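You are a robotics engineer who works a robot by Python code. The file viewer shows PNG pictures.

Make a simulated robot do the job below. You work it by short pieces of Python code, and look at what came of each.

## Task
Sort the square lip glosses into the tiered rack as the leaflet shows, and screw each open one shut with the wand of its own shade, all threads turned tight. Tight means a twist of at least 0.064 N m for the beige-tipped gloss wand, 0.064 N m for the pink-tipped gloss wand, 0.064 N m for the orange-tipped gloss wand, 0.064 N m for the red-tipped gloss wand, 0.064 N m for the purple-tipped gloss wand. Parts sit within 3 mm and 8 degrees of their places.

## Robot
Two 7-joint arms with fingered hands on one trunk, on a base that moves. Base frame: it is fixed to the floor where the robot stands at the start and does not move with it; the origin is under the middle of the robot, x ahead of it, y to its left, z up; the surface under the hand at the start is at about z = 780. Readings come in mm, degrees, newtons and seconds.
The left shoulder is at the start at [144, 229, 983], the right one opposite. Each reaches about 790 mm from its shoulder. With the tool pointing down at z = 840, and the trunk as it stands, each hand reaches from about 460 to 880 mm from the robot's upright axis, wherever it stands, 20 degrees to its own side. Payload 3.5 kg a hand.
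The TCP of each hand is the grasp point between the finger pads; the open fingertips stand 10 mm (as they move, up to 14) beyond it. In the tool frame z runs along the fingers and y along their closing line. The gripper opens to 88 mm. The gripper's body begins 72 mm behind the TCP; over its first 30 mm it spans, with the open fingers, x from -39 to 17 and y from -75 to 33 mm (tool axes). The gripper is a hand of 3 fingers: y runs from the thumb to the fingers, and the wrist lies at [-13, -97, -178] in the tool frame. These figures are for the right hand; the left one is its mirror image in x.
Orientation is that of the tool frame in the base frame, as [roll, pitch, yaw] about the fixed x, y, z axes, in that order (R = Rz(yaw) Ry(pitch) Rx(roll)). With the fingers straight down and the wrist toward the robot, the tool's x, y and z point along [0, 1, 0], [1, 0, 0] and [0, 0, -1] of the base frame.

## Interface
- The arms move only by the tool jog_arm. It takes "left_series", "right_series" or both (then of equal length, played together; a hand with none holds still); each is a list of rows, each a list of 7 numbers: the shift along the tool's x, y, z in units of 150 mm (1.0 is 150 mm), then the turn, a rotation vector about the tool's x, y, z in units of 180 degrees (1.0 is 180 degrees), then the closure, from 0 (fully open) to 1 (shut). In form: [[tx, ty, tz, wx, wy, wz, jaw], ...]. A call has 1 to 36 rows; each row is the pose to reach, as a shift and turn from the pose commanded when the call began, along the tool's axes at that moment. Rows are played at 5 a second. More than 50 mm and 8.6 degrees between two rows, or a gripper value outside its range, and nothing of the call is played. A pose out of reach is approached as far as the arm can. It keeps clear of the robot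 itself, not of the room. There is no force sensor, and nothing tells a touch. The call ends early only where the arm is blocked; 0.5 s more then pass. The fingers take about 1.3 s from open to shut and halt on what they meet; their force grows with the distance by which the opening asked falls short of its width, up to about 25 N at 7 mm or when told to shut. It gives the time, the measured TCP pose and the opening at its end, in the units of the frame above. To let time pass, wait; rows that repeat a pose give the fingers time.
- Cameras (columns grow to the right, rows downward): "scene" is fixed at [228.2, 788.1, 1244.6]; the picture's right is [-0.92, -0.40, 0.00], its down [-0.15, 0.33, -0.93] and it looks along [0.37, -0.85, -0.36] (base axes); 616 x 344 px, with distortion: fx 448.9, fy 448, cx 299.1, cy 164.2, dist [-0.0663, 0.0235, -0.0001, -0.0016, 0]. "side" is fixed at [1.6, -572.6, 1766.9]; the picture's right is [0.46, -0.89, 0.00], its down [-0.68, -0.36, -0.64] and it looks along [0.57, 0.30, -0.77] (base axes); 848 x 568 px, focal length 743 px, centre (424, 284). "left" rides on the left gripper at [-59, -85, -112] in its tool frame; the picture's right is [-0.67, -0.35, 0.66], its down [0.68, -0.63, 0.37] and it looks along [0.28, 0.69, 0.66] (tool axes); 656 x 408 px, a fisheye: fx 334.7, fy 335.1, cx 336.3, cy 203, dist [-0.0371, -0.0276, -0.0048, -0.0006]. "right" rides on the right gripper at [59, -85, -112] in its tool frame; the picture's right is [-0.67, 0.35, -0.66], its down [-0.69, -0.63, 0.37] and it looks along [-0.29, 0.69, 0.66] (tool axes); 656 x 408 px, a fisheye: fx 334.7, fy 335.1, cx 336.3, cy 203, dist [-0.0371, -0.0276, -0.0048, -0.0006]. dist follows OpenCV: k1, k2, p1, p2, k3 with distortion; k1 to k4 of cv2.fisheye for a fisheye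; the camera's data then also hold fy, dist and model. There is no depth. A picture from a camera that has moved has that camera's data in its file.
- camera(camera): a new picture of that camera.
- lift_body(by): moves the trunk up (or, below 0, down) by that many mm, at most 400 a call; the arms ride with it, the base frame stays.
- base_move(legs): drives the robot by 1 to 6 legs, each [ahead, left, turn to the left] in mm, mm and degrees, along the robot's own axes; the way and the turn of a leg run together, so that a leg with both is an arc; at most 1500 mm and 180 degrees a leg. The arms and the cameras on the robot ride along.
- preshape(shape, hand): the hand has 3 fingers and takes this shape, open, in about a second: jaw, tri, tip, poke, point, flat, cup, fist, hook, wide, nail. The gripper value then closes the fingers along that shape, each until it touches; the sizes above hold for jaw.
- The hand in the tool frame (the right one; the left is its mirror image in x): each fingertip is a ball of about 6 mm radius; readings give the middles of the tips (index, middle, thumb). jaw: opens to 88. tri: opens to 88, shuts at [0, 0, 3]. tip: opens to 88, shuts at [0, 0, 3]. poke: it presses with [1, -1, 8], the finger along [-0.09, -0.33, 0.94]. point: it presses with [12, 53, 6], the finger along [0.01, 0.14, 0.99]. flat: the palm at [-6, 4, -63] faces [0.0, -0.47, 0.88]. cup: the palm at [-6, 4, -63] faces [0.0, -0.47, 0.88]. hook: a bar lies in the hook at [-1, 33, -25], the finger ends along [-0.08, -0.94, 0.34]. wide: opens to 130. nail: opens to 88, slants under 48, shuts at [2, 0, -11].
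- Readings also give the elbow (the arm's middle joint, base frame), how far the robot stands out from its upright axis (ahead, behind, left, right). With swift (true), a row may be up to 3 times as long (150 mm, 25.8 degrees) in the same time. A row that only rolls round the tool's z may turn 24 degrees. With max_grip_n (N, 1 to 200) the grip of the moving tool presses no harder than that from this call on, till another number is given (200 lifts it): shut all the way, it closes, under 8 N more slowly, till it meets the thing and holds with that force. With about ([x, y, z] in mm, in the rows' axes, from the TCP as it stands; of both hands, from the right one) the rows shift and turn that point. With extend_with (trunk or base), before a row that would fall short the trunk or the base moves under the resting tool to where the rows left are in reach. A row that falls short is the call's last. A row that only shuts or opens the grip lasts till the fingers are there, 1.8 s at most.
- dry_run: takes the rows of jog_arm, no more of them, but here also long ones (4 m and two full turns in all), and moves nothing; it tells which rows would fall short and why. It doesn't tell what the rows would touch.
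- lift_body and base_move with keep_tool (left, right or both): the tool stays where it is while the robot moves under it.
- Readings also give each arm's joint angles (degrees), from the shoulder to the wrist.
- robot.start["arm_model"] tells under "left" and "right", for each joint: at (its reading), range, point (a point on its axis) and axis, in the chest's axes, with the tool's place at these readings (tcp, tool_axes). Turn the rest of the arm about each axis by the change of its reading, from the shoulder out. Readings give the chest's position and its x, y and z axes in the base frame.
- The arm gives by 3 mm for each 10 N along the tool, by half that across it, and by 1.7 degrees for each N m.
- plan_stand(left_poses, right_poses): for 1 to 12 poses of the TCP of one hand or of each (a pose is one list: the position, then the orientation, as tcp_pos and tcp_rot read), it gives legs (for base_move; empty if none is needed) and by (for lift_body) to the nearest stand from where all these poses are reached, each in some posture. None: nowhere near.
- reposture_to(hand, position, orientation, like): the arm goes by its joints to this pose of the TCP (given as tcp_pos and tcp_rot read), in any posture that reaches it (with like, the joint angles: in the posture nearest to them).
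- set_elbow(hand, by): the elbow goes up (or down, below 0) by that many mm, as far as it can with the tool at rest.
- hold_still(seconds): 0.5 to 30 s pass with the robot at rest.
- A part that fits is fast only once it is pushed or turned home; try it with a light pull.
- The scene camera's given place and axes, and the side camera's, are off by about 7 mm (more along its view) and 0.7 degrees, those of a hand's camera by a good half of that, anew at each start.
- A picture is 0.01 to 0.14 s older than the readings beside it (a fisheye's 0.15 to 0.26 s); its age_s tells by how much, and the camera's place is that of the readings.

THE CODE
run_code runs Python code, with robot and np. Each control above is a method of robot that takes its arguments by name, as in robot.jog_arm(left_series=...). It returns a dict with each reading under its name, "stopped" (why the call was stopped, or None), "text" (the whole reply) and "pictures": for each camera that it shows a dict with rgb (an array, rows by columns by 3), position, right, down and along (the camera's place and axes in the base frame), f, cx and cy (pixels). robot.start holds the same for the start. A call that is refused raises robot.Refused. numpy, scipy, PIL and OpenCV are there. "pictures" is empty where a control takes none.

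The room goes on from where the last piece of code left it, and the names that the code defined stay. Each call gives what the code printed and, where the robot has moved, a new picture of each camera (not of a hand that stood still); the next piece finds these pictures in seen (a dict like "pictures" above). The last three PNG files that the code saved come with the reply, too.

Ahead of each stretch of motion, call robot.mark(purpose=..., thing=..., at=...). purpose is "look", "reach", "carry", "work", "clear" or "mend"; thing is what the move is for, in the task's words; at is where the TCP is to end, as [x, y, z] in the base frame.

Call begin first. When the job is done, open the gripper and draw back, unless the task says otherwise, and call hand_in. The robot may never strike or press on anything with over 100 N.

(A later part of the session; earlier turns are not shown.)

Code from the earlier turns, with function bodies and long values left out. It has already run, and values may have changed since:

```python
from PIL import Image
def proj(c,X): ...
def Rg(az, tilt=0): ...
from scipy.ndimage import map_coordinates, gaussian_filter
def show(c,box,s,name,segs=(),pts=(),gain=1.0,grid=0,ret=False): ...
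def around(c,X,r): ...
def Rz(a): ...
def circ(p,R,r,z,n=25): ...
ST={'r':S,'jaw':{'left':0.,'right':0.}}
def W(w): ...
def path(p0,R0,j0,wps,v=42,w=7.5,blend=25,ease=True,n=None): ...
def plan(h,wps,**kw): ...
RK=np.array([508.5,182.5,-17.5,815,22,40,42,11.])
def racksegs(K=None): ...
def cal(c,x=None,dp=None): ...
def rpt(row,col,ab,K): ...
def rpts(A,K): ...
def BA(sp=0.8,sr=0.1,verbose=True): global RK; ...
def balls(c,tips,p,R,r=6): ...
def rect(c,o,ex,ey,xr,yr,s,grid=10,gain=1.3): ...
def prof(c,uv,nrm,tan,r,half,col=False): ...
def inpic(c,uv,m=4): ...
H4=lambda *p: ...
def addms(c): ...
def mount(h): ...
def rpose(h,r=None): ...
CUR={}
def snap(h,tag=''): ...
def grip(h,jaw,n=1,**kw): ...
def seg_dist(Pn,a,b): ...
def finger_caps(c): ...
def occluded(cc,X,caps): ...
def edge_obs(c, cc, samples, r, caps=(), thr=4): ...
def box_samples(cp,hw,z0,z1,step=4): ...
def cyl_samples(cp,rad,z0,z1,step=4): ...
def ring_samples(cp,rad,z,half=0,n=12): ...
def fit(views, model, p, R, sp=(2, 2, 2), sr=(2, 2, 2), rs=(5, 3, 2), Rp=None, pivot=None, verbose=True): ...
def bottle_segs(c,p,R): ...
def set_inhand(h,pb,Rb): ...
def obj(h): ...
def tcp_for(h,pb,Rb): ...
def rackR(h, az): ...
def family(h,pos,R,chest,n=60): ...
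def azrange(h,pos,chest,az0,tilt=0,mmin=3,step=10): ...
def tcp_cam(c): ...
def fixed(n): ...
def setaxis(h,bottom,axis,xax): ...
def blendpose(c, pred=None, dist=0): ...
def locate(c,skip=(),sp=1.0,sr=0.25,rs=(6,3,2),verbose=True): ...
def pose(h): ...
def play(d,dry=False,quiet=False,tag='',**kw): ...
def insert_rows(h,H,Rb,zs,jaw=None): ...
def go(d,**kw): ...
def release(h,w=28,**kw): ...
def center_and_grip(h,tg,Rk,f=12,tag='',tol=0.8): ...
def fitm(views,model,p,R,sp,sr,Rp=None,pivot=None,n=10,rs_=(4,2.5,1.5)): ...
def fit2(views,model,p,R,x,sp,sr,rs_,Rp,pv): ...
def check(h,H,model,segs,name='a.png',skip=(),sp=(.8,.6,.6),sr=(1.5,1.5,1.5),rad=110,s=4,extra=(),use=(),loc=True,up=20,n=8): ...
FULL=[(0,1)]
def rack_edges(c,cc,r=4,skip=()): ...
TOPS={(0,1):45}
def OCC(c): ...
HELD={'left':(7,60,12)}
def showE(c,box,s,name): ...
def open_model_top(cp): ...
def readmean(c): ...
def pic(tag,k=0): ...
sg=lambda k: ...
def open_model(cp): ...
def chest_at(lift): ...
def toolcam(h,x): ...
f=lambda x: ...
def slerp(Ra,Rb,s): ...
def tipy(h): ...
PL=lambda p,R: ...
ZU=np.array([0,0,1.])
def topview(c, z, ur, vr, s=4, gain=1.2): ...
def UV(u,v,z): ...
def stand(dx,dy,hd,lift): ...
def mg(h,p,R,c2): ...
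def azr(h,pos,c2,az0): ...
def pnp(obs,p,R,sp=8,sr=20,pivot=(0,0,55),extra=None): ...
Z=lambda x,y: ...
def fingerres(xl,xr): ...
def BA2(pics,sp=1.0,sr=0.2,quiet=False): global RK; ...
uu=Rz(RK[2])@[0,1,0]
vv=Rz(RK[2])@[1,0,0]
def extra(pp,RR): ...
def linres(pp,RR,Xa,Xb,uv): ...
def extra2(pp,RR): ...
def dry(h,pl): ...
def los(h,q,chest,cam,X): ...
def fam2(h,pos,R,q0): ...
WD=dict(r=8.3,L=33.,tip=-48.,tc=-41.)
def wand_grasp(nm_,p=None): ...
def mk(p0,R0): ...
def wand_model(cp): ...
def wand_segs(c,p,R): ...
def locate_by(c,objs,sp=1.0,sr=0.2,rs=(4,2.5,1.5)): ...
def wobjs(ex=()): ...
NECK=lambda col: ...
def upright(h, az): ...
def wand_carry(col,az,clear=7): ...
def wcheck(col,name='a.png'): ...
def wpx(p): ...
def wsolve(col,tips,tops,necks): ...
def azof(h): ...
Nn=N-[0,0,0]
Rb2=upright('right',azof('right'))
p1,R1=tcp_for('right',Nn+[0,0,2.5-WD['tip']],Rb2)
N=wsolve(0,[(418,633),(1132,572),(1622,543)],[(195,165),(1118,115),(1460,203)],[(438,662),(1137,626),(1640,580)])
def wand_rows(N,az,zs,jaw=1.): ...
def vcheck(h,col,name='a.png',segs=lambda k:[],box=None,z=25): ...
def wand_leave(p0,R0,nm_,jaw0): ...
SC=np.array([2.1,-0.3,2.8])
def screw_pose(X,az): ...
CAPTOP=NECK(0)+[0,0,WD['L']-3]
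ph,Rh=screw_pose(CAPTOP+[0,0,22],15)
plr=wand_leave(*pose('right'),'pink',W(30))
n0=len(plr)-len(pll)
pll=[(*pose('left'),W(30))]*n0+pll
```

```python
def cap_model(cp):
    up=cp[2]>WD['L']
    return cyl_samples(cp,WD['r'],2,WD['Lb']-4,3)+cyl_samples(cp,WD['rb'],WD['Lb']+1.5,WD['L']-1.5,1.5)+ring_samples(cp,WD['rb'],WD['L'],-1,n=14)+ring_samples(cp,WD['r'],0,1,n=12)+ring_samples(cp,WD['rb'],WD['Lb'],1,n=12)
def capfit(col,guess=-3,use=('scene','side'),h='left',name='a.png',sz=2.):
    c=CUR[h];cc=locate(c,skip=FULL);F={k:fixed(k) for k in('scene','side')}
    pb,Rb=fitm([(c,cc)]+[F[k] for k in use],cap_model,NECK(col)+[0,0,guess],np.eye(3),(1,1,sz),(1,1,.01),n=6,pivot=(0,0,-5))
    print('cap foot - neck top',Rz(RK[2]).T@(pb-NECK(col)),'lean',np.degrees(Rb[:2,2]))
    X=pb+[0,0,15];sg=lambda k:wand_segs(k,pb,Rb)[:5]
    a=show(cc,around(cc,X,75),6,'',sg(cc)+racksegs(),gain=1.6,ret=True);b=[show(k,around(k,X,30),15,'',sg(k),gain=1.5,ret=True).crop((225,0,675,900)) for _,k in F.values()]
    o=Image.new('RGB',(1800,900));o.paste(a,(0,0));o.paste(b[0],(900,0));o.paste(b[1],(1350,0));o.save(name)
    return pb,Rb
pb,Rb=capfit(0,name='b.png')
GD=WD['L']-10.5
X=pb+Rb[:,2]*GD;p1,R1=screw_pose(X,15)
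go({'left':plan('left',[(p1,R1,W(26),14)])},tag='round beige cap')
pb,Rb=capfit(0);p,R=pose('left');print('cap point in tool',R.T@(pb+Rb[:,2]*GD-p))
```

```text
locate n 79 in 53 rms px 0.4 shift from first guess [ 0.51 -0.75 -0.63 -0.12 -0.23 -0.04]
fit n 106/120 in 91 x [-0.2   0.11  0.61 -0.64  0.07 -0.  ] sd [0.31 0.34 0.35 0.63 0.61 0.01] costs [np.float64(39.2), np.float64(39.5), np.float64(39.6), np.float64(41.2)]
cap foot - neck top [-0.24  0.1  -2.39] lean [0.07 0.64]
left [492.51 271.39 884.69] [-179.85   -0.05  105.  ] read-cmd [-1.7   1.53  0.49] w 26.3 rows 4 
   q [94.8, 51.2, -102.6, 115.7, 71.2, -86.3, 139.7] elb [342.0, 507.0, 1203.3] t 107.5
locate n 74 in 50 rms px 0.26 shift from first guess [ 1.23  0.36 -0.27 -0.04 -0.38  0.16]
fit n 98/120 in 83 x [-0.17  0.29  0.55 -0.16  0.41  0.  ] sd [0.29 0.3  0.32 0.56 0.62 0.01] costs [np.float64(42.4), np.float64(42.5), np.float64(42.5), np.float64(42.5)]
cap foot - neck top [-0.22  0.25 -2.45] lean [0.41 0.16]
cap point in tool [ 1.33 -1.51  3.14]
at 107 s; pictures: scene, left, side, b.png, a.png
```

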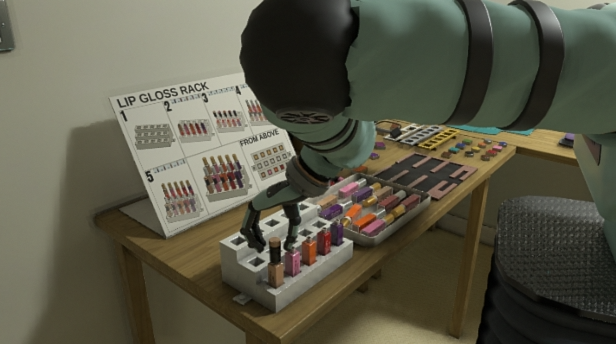

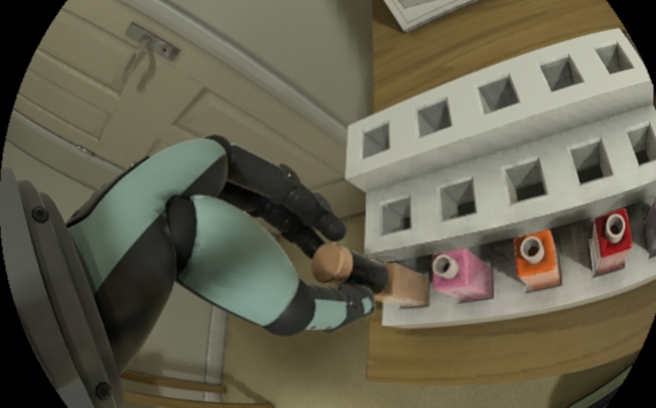

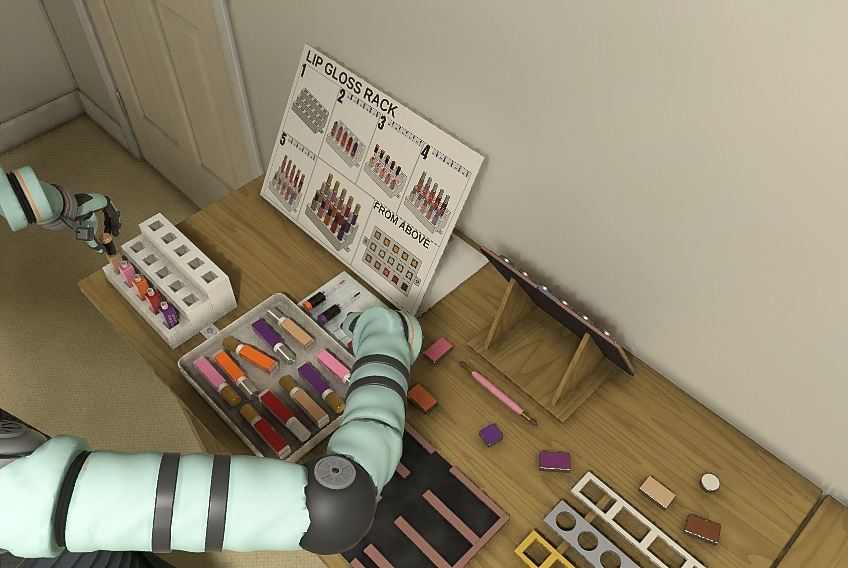

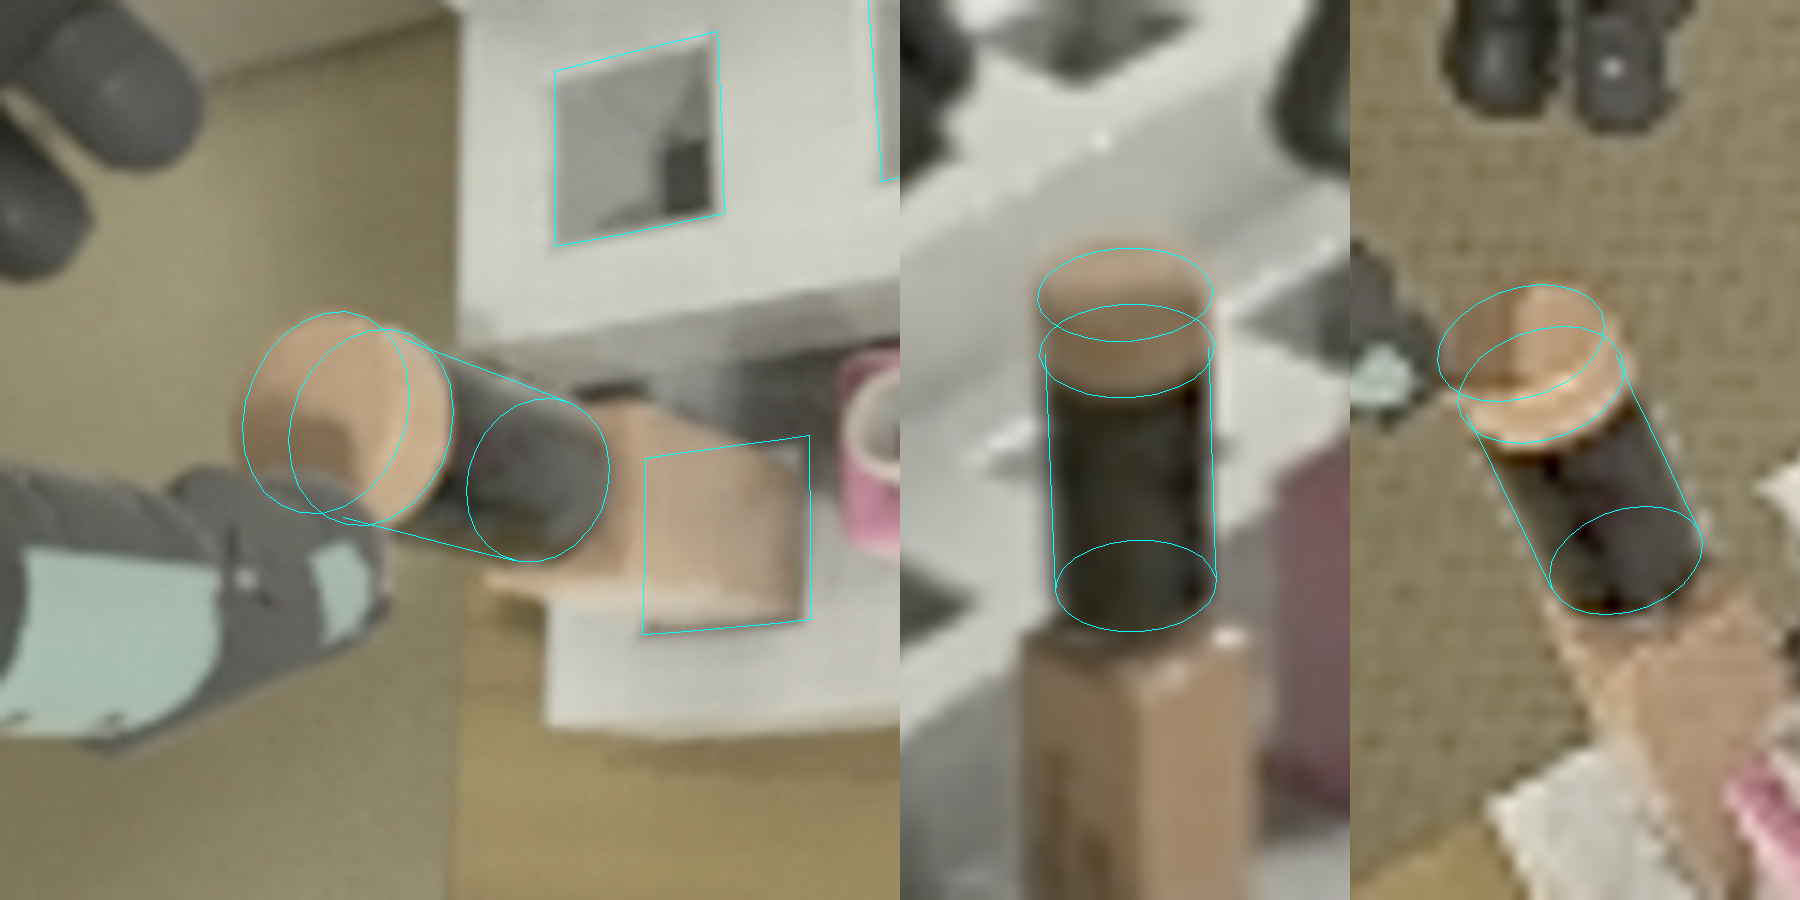

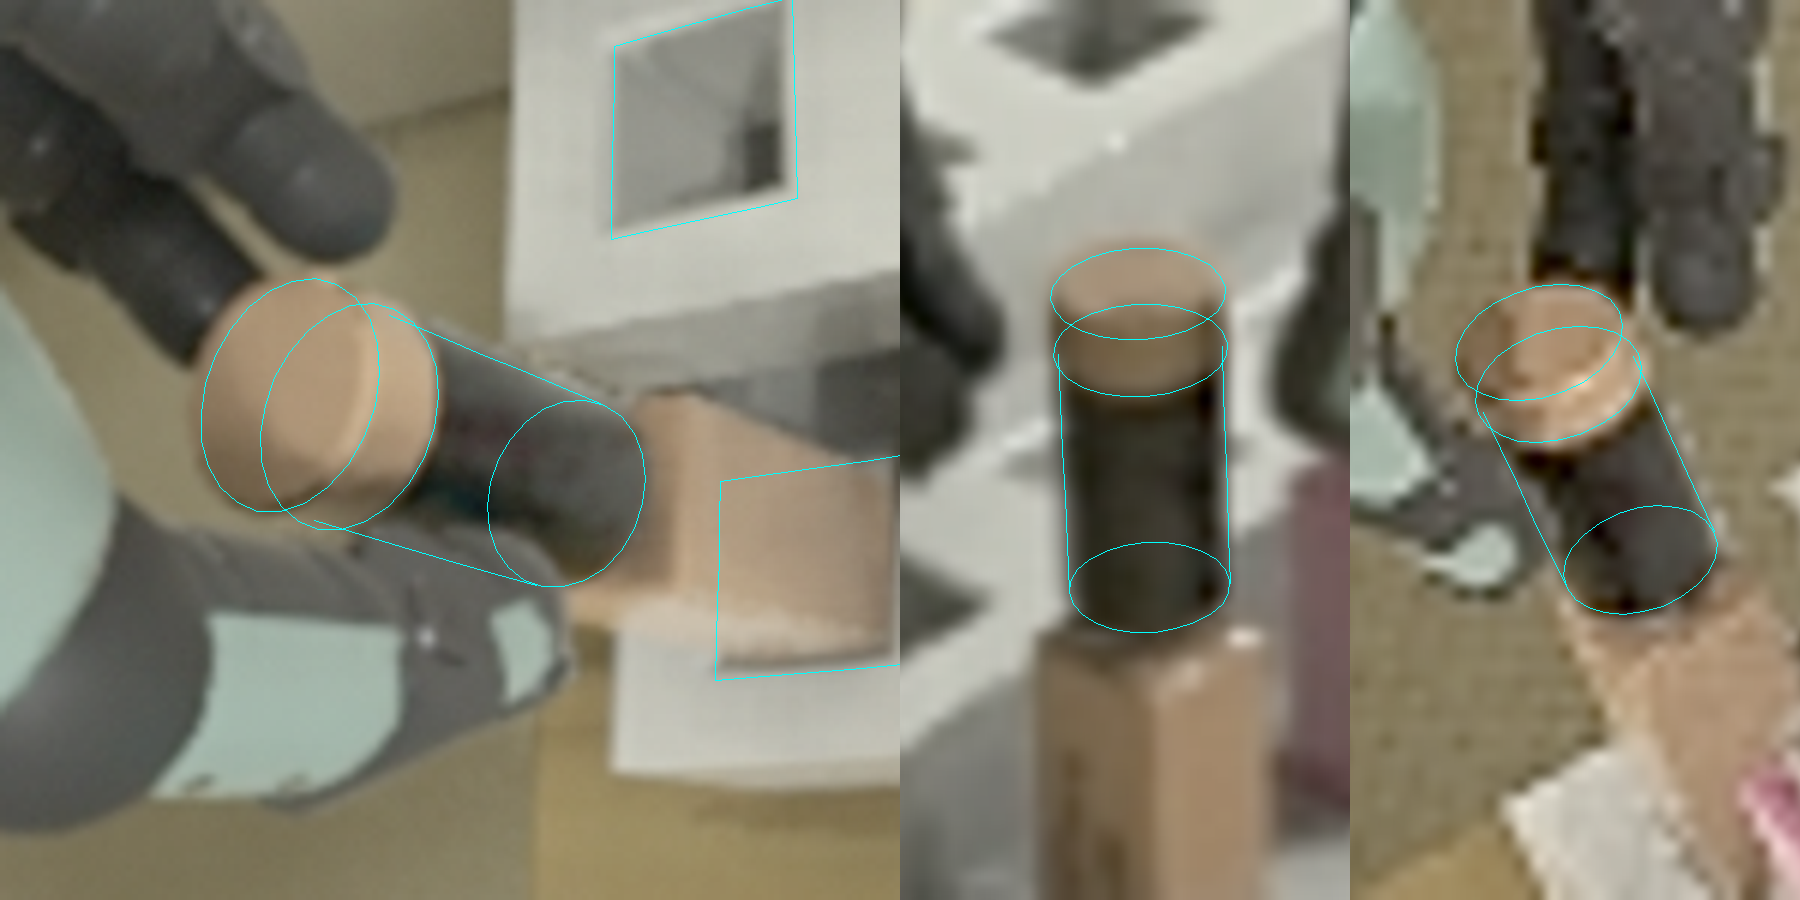

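```python
X=pb+Rb[:,2]*GD
robot.mark(purpose='work',thing='beige-tipped gloss wand',at=list(screw_pose(X,-165)[0]))
center_and_grip('left',*screw_pose(X,15),f=10,tag='cap held',tol=0.8)
pb,Rb=capfit(0,guess=-2.4,name='b.png');p,R=pose('left');cp=R.T@(pb+Rb[:,2]*GD-p);print('cap point in tool',cp)
def turn_rows(X,cp,a0,a1,dz0,dz1,jaw,step=21):
    n=int(np.ceil(abs(a1-a0)/step));out=[]
    for k in range(1,n+1):
        R=Rg(a0+(a1-a0)*k/n);out.append((X+[0,0,dz0+(dz1-dz0)*k/n]-R@cp,R,jaw))
    return out
def roll(h,cp,total,dz0=0,dz1=0,jaw=1.,step=21,pre=(),post=(),**kw):
    # pure roll about the tool's z through the point cp (tool axes); total<0: clockwise seen from above
    p,R=pose(h);n=int(np.ceil(abs(total)/step));rows=list(pre)
    for k in range(1,n+1):
        Rr=R@Rz(-total*k/n);rows.append((p+R@cp-Rr@cp+R[:,2]*(-(dz0+(dz1-dz0)*k/n)),Rr,jaw))
    return rows
rows=roll('left',cp,-175,-0.8,-2.0)
print(dry('left',rows))
```

```text
left [492.92 270.89 884.22] [-179.86   -0.04  105.  ] read-cmd [-1.17  0.26 -0.72] w 9.9 rows 2 
   q [94.8, 50.9, -102.6, 115.7, 71.2, -86.5, 140.1] elb [337.6, 505.2, 1208.0] t 108.7
   tips [[-4.6, 11.1, 3.1], [10.2, 11.0, 4.0], [0.1, -12.9, 3.0]]
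locate n 77 in 49 rms px 0.31 shift from first guess [-0.82 -0.25  0.18 -0.03 -0.14 -0.02]
fit n 93/120 in 74 x [-0.43  0.52  0.33  0.06  0.51  0.  ] sd [0.31 0.3  0.33 0.62 0.68 0.01] costs [np.float64(50.2), np.float64(50.5), np.float64(52.4), np.float64(52.4)]
cap foot - neck top [-0.52  0.38 -2.07] lean [ 0.51 -0.06]
cap point in tool [2.27 0.47 2.48]
every row is in reach
at 109 s; pictures: scene, left, side, b.png
```

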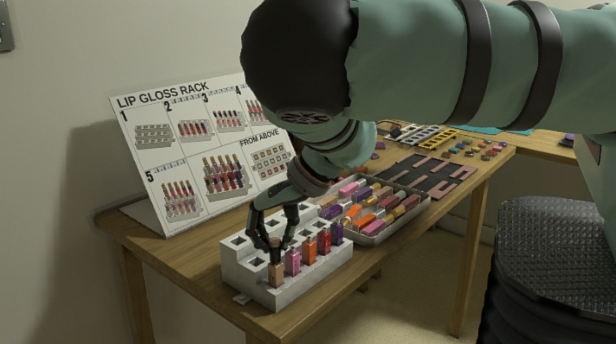

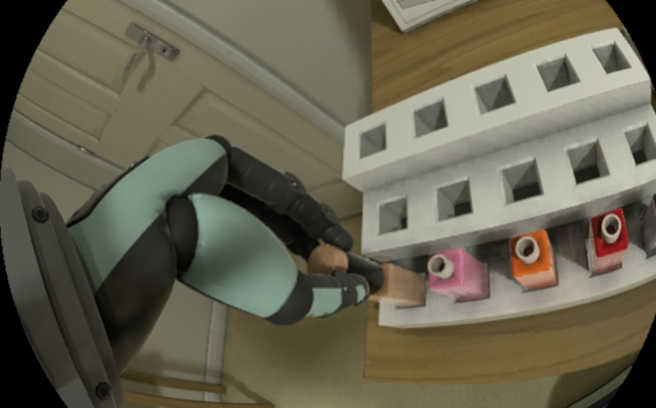

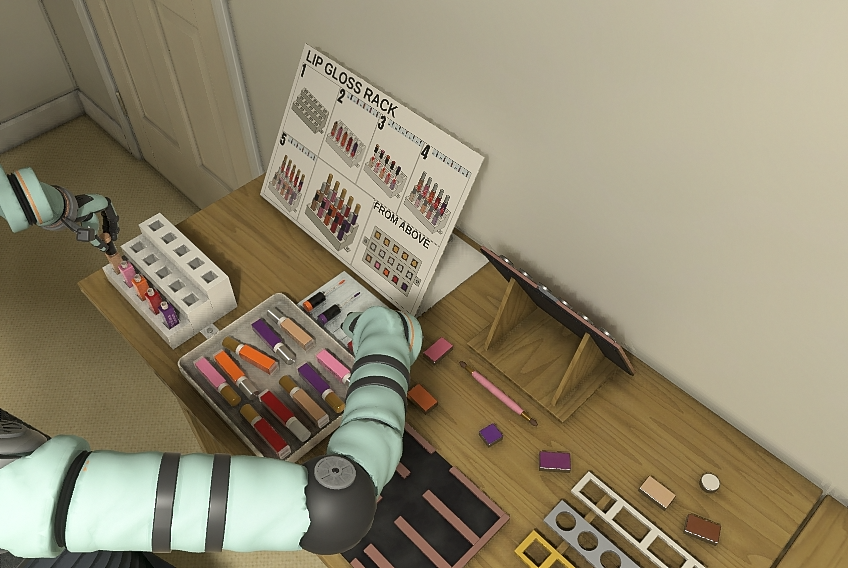

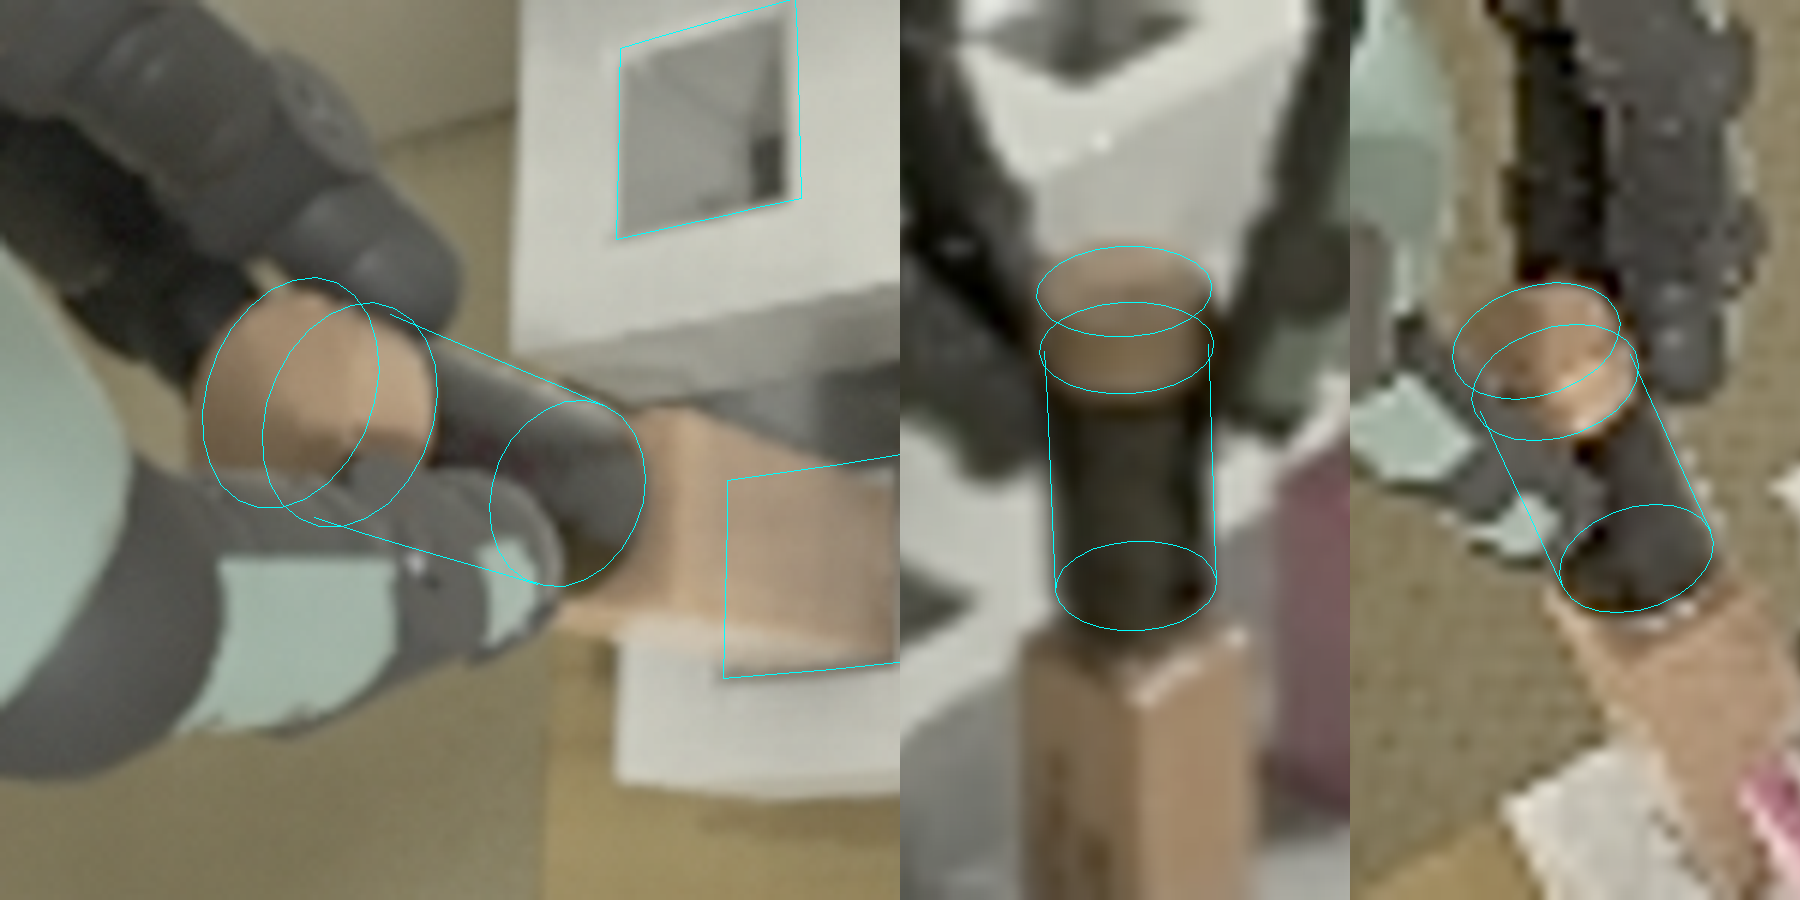

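```python
cp=np.array([2.3,0.2,2.8])
rows=roll('left',cp,-175,-0.8,-2.0,step=20)
try: go({'left':rows},tag='turn1')
except robot.Refused as e: print('refused',e)
print(ST['r']['left_fingertips'])
pb,Rb=capfit(0,guess=-3.5);p,R=pose('left');print('cap point in tool',R.T@(pb+Rb[:,2]*GD-p))
```

```text
left [490.84 276.32 883.08] [179.46   0.21 -70.14] read-cmd [-0.62  1.4   0.63] w 9.8 rows 9 
   q [81.5, 37.1, -78.6, 61.2, 160.1, -119.2, -80.9] elb [354.6, 455.6, 1128.2] t 111.5
[[-5.7, 9.1, 2.3], [10.4, 12.2, 3.8], [-0.8, -12.2, 2.2]]
locate n 53 in 40 rms px 0.39 shift from first guess [ 0.09 -0.18 -0.75  0.04 -0.04 -0.14]
fit n 88/120 in 77 x [0.27 0.7  0.48 0.59 0.01 0.  ] sd [0.33 0.34 0.36 0.78 0.76 0.01] costs [np.float64(56.0), np.float64(56.3), np.float64(57.9), np.float64(57.9)]
cap foot - neck top [ 0.06  0.7  -3.02] lean [ 0.01 -0.59]
cap point in tool [ 4.02 -0.59  1.12]
at 112 s; pictures: scene, left, side, a.png
```

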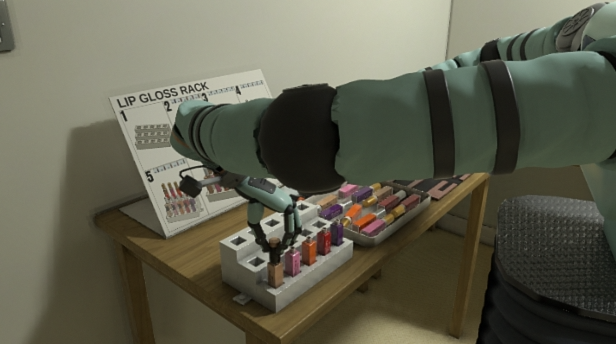

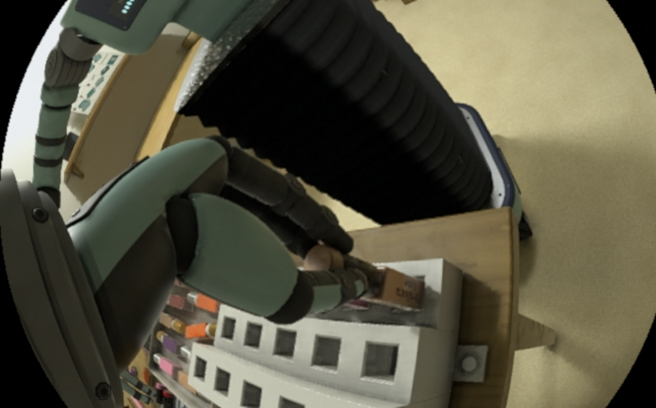

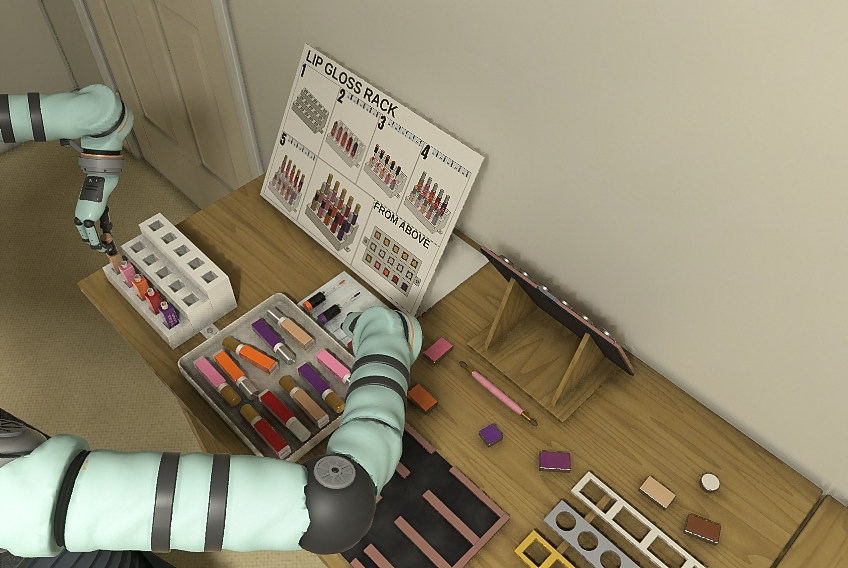

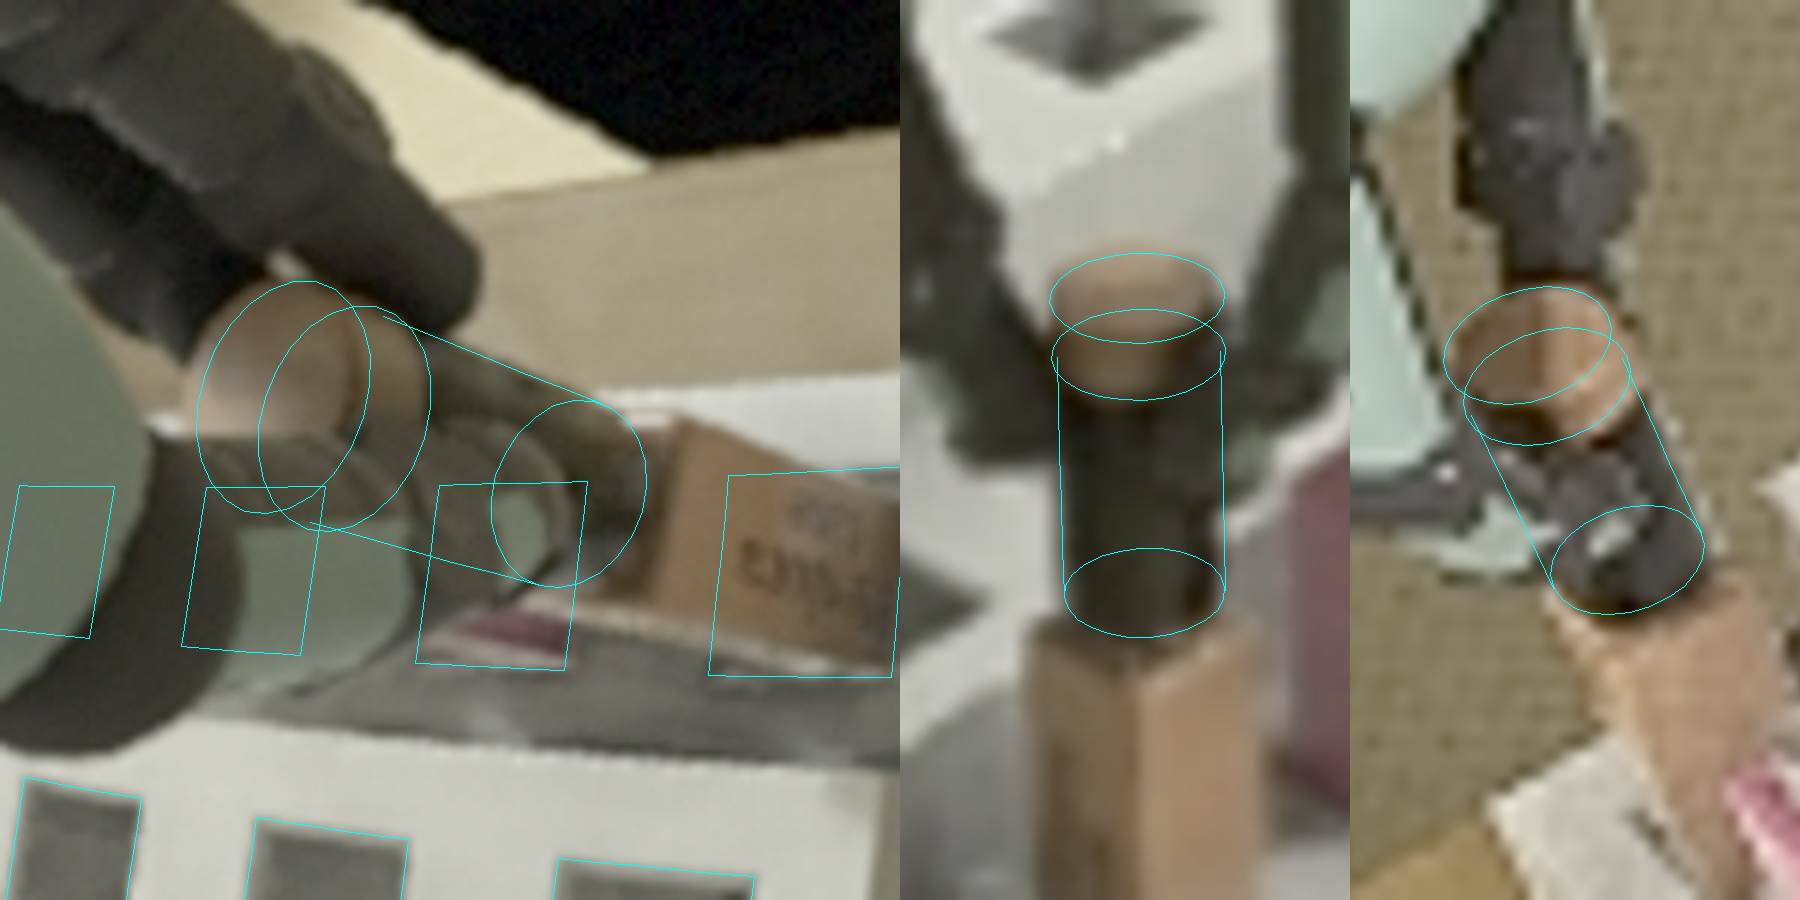

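```python
def bandz(col,c=None):
    # height of the coloured band's lower edge over the neck's top, seen by the scene camera
    c=c or snap('scene');cc=cal(c);Np=NECK(col);d=cc['position']-Np;d[2]=0;d/=np.linalg.norm(d);t=np.cross(ZU,d)
    zs=np.arange(12,34,.25);img=c['rgb'].astype(float);V=0
    for a in(-.35,-.17,0,.17,.35):
        uv=proj(cc,Np+8.4*(d*np.cos(a)+t*np.sin(a))+zs[:,None]*ZU);V=V+np.stack([map_coordinates(img[...,j],[uv[:,1],uv[:,0]],order=1) for j in range(3)],1)/5
    g=np.linalg.norm(gaussian_filter(np.gradient(V,axis=0),(2,0)),axis=1);g[zs>27.5]=0;i=int(np.argmax(g));w=g[max(i-8,0):i+9].clip(g[i]*.4)-g[i]*.4
    return float((w*zs[max(i-8,0):i+9]).sum()/w.sum())
print('band',bandz(0),bandz(0))
def back(X,az_to,w=26,step=22):
    p,R=pose('left');az=azof('left');az=az-360 if az>60 else az;n=int(np.ceil(abs(az_to-az)/step));p1,R1=screw_pose(X,az_to)
    X0=p+R@SC;rows=[(p,R,W(w))]
    for k in range(1,n+1):
        Rr=R@Rz(-(az_to-az)*k/n);rows.append((X0+(X-X0)*k/n-Rr@SC,Rr,W(w)))
    return rows
X=NECK(0)+[0,.3,GD-3.0]
go({'left':back(X,15)},tag='back1')
pb,Rb=capfit(0,guess=-3.3);p,R=pose('left');print('cap point in tool',R.T@(pb+Rb[:,2]*GD-p),'band',bandz(0),bandz(0))
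```

```text
band 25.389985736671857 25.439839342691815
left [493.14 270.1  884.91] [-179.49    0.07  105.1 ] read-cmd [-0.18 -0.69  1.11] w 24.2 rows 9 
   q [77.1, 51.1, -82.0, 114.9, 70.9, -100.0, 133.6] elb [322.6, 528.8, 1135.1] t 115.0
locate n 73 in 51 rms px 0.39 shift from first guess [-0.18 -0.38 -0.56  0.09 -0.26 -0.87]
fit n 96/120 in 78 x [ 0.68  0.84 -0.83 -0.39  0.67 -0.  ] sd [0.32 0.31 0.35 0.62 0.69 0.01] costs [np.float64(50.4), np.float64(50.5), np.float64(50.5), np.float64(50.5)]
cap foot - neck top [ 0.44  1.06 -4.13] lean [0.67 0.39]
cap point in tool [ 4.71 -0.04  4.78] band 24.231392272929547 24.180308271461953
at 115 s; pictures: scene, left, side, a.png
```

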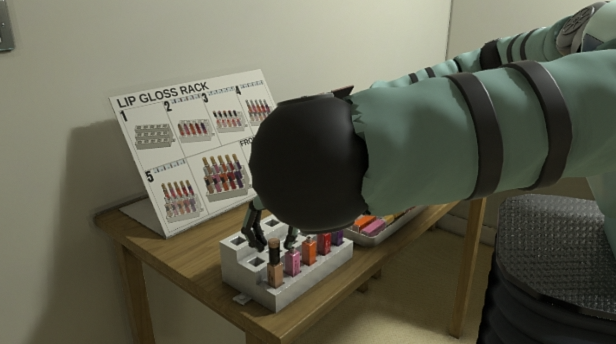

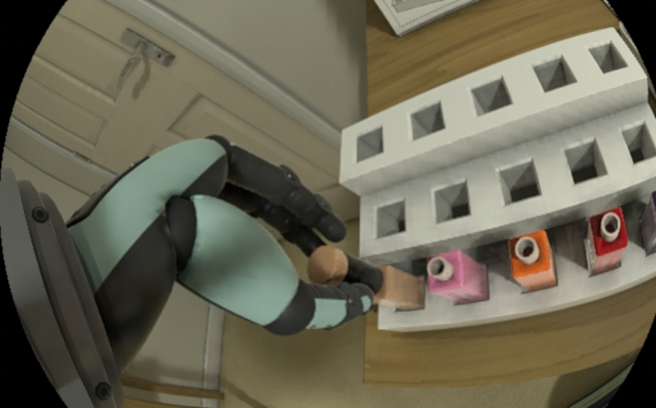

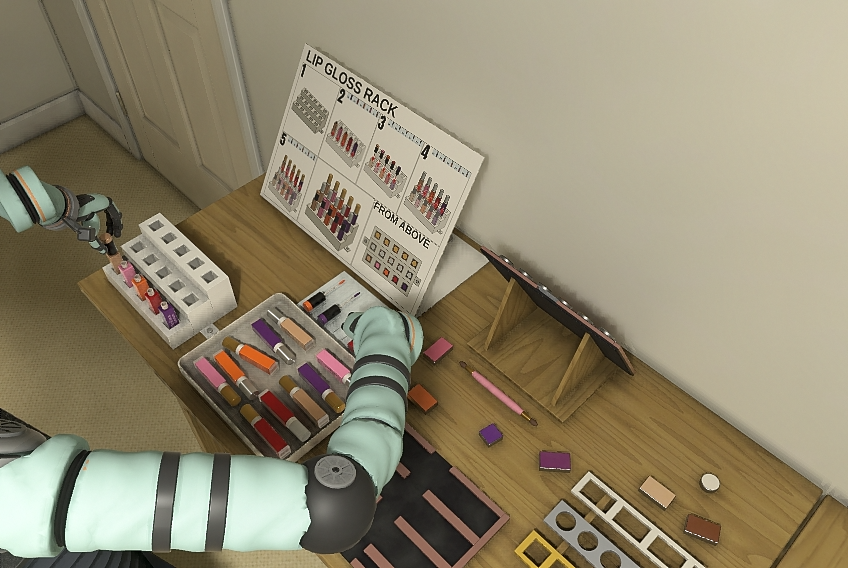

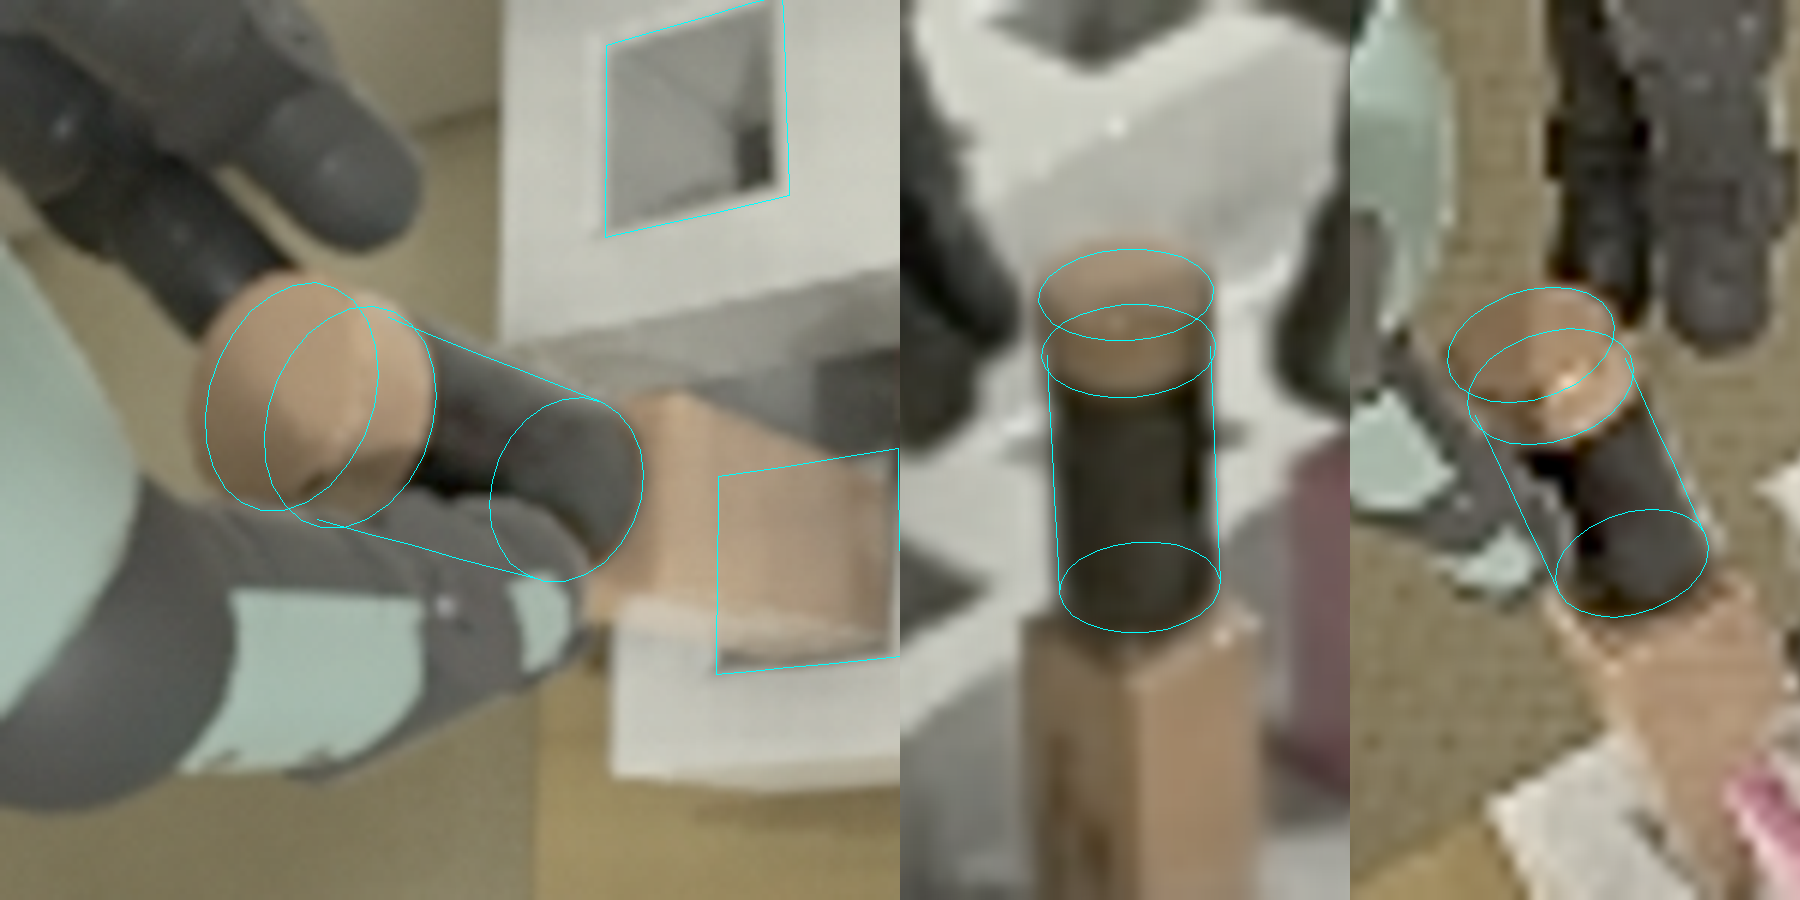

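```python
cp=np.array([2.3,0.0,2.8])
def stroke(shift=(0,0,0),total=175,dz=1.4,j0=None,step=20):
    p,R=pose('left');p=p+R@np.array(shift,float);rows=[]
    if np.linalg.norm(shift)>0: rows.append((p,R,ST['jaw']['left']))
    rows.append((p,R,1.));n=int(np.ceil(total/step))
    for k in range(1,n+1):
        Rr=R@Rz(total*k/n);rows.append((p+R@cp-Rr@cp+R[:,2]*dz*k/n,Rr,1.))
    return rows
def unwind(total=175,w=26,step=22,start=None):
    p,R=start or pose('left');rows=[(p,R,W(w))];n=int(np.ceil(total/step))
    for k in range(1,n+1):
        Rr=R@Rz(-total*k/n);rows.append((p+R@cp-Rr@cp,Rr,W(w)))
    return rows
rows=stroke((1.8,-.4,1.4));rows+=unwind(start=rows[-1][:2])
go({'left':rows},tag='back2',max_grip_n=10)
pb,Rb=capfit(0,guess=-5.3);p,R=pose('left');print('cap point in tool',R.T@(pb+Rb[:,2]*GD-p),'band',bandz(0),bandz(0))
```

```text
left [493.33 270.55 882.22] [-179.77    0.03  104.68] read-cmd [-1.5   0.11  0.75] w 23.5 rows 20 
   q [75.0, 51.0, -80.1, 115.2, 70.2, -101.6, 133.4] elb [318.9, 529.8, 1127.1] t 120.9
locate n 77 in 50 rms px 0.37 shift from first guess [-1.05  0.39  0.26 -0.04 -0.14 -0.33]
fit n 99/120 in 80 x [ 0.64  1.18 -0.71 -0.5   0.63 -0.  ] sd [0.32 0.3  0.33 0.56 0.63 0.01] costs [np.float64(48.2), np.float64(49.0), np.float64(49.0), np.float64(49.0)]
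cap foot - neck top [ 0.29  1.37 -6.01] lean [0.63 0.5 ]
cap point in tool [3.14 1.23 4.48] band 23.158731751448304 23.148534545486736
at 121 s; pictures: scene, side, a.png
```

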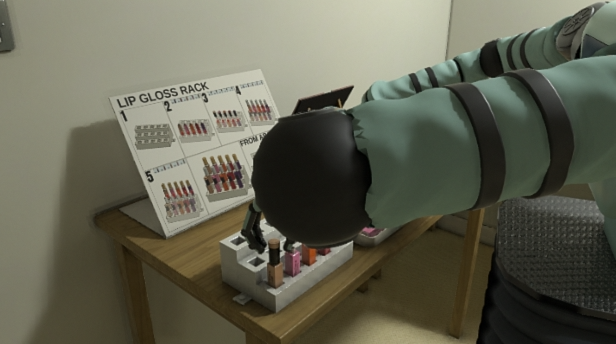

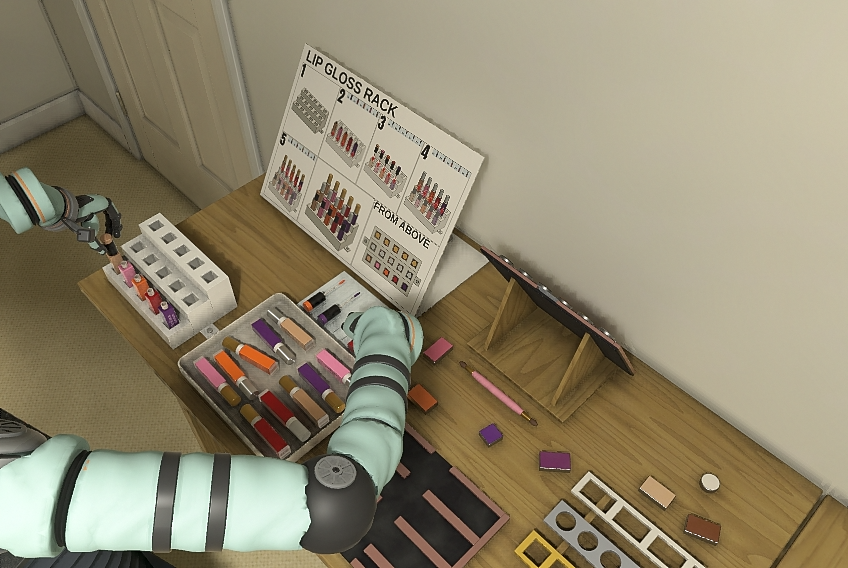

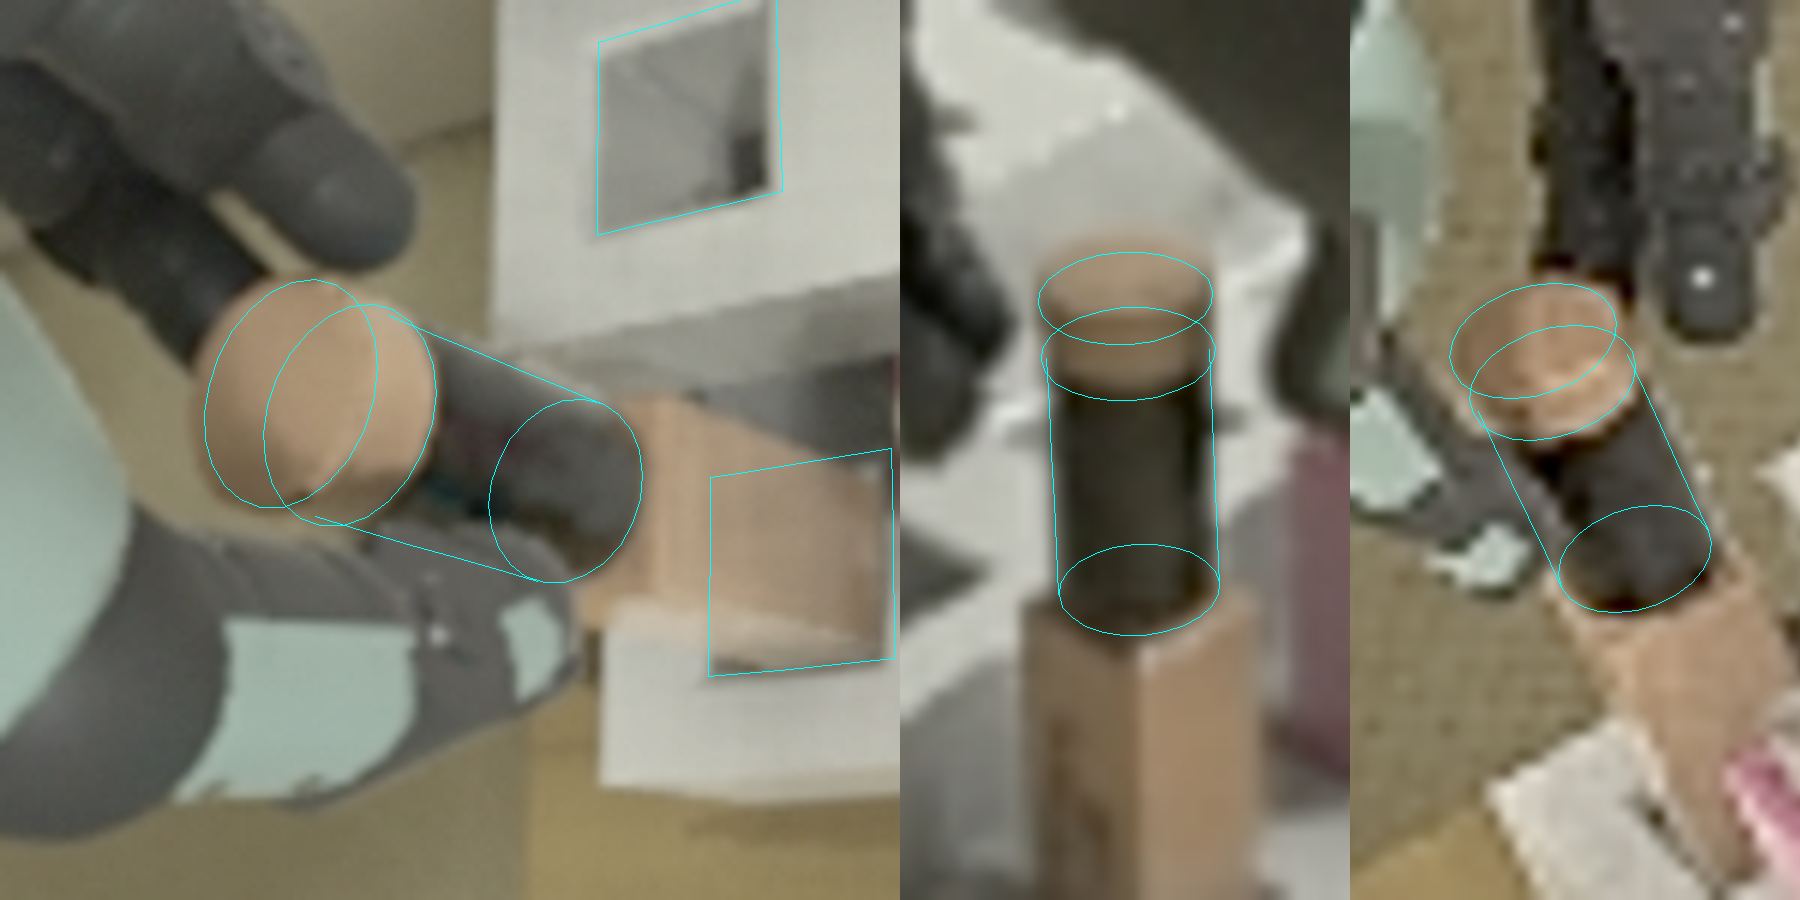

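```python
import inspect
print(pose('left'),pose('right'))
```

```text
(array([492.99, 270.47, 882.58]), array([[-0.25,  0.97, -0.  ],
       [ 0.97,  0.25, -0.  ],
       [-0.  , -0.  , -1.  ]])) (array([ 551.24, -191.66,  819.73]), array([[-0.88,  0.3 ,  0.35],
       [ 0.28,  0.95, -0.11],
       [-0.37,  0.  , -0.93]]))
at 121 s; pictures: none, as the robot has not moved
```

```python
S0=snap('scene');D0=snap('side')
robot.mark(purpose='work',thing='beige-tipped gloss wand',at=[493,270,880])
rows=stroke((0.6,0.9,1.0),total=175,dz=1.4); rows+=unwind(start=rows[-1][:2]); r=go({'left':rows},max_grip_n=10,tag='beige s3')
pb,Rb=capfit(0,-7);print('band',bandz(0));p,R=pose('left');print('cap in tool',R.T@(pb+Rb[:,2]*GD-p))
S1=snap('scene');D1=snap('side')
def rackview(name='b.png'):
    F={k:fixed(k) for k in('scene','side')};X=np.array([RK[0],RK[1],830.])
    tile_=[show(k,around(k,X,r_),s_,'',racksegs(),gain=1.3,ret=True) for (_,k),r_,s_ in zip(F.values(),(75,90),(6,5))]
    o=Image.new('RGB',(1800,900));o.paste(tile_[0],(0,0));o.paste(tile_[1],(900,0));o.save(name)
rackview()
```

```text
left [493.05 271.12 879.76] [-179.8     0.05  104.69] read-cmd [-2.   -0.45 -1.28] w 26.7 rows 20 
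   q [76.4, 51.4, -81.7, 115.2, 70.1, -100.3, 133.6] elb [319.7, 530.2, 1129.8] t 126.8
locate n 73 in 50 rms px 0.29 shift from first guess [ 2.02 -0.47 -0.91 -0.17 -0.38  0.44]
fit n 97/120 in 84 x [ 0.48  0.48  0.42 -0.44  0.09 -0.  ] sd [0.32 0.32 0.34 0.59 0.65 0.01] costs [np.float64(45.5), np.float64(45.7), np.float64(45.7), np.float64(45.7)]
cap foot - neck top [ 0.31  0.64 -6.58] lean [0.09 0.44]
band 21.597150783720576
cap in tool [ 2.77 -1.57  1.5 ]
at 127 s; pictures: scene, side, a.png, b.png
```

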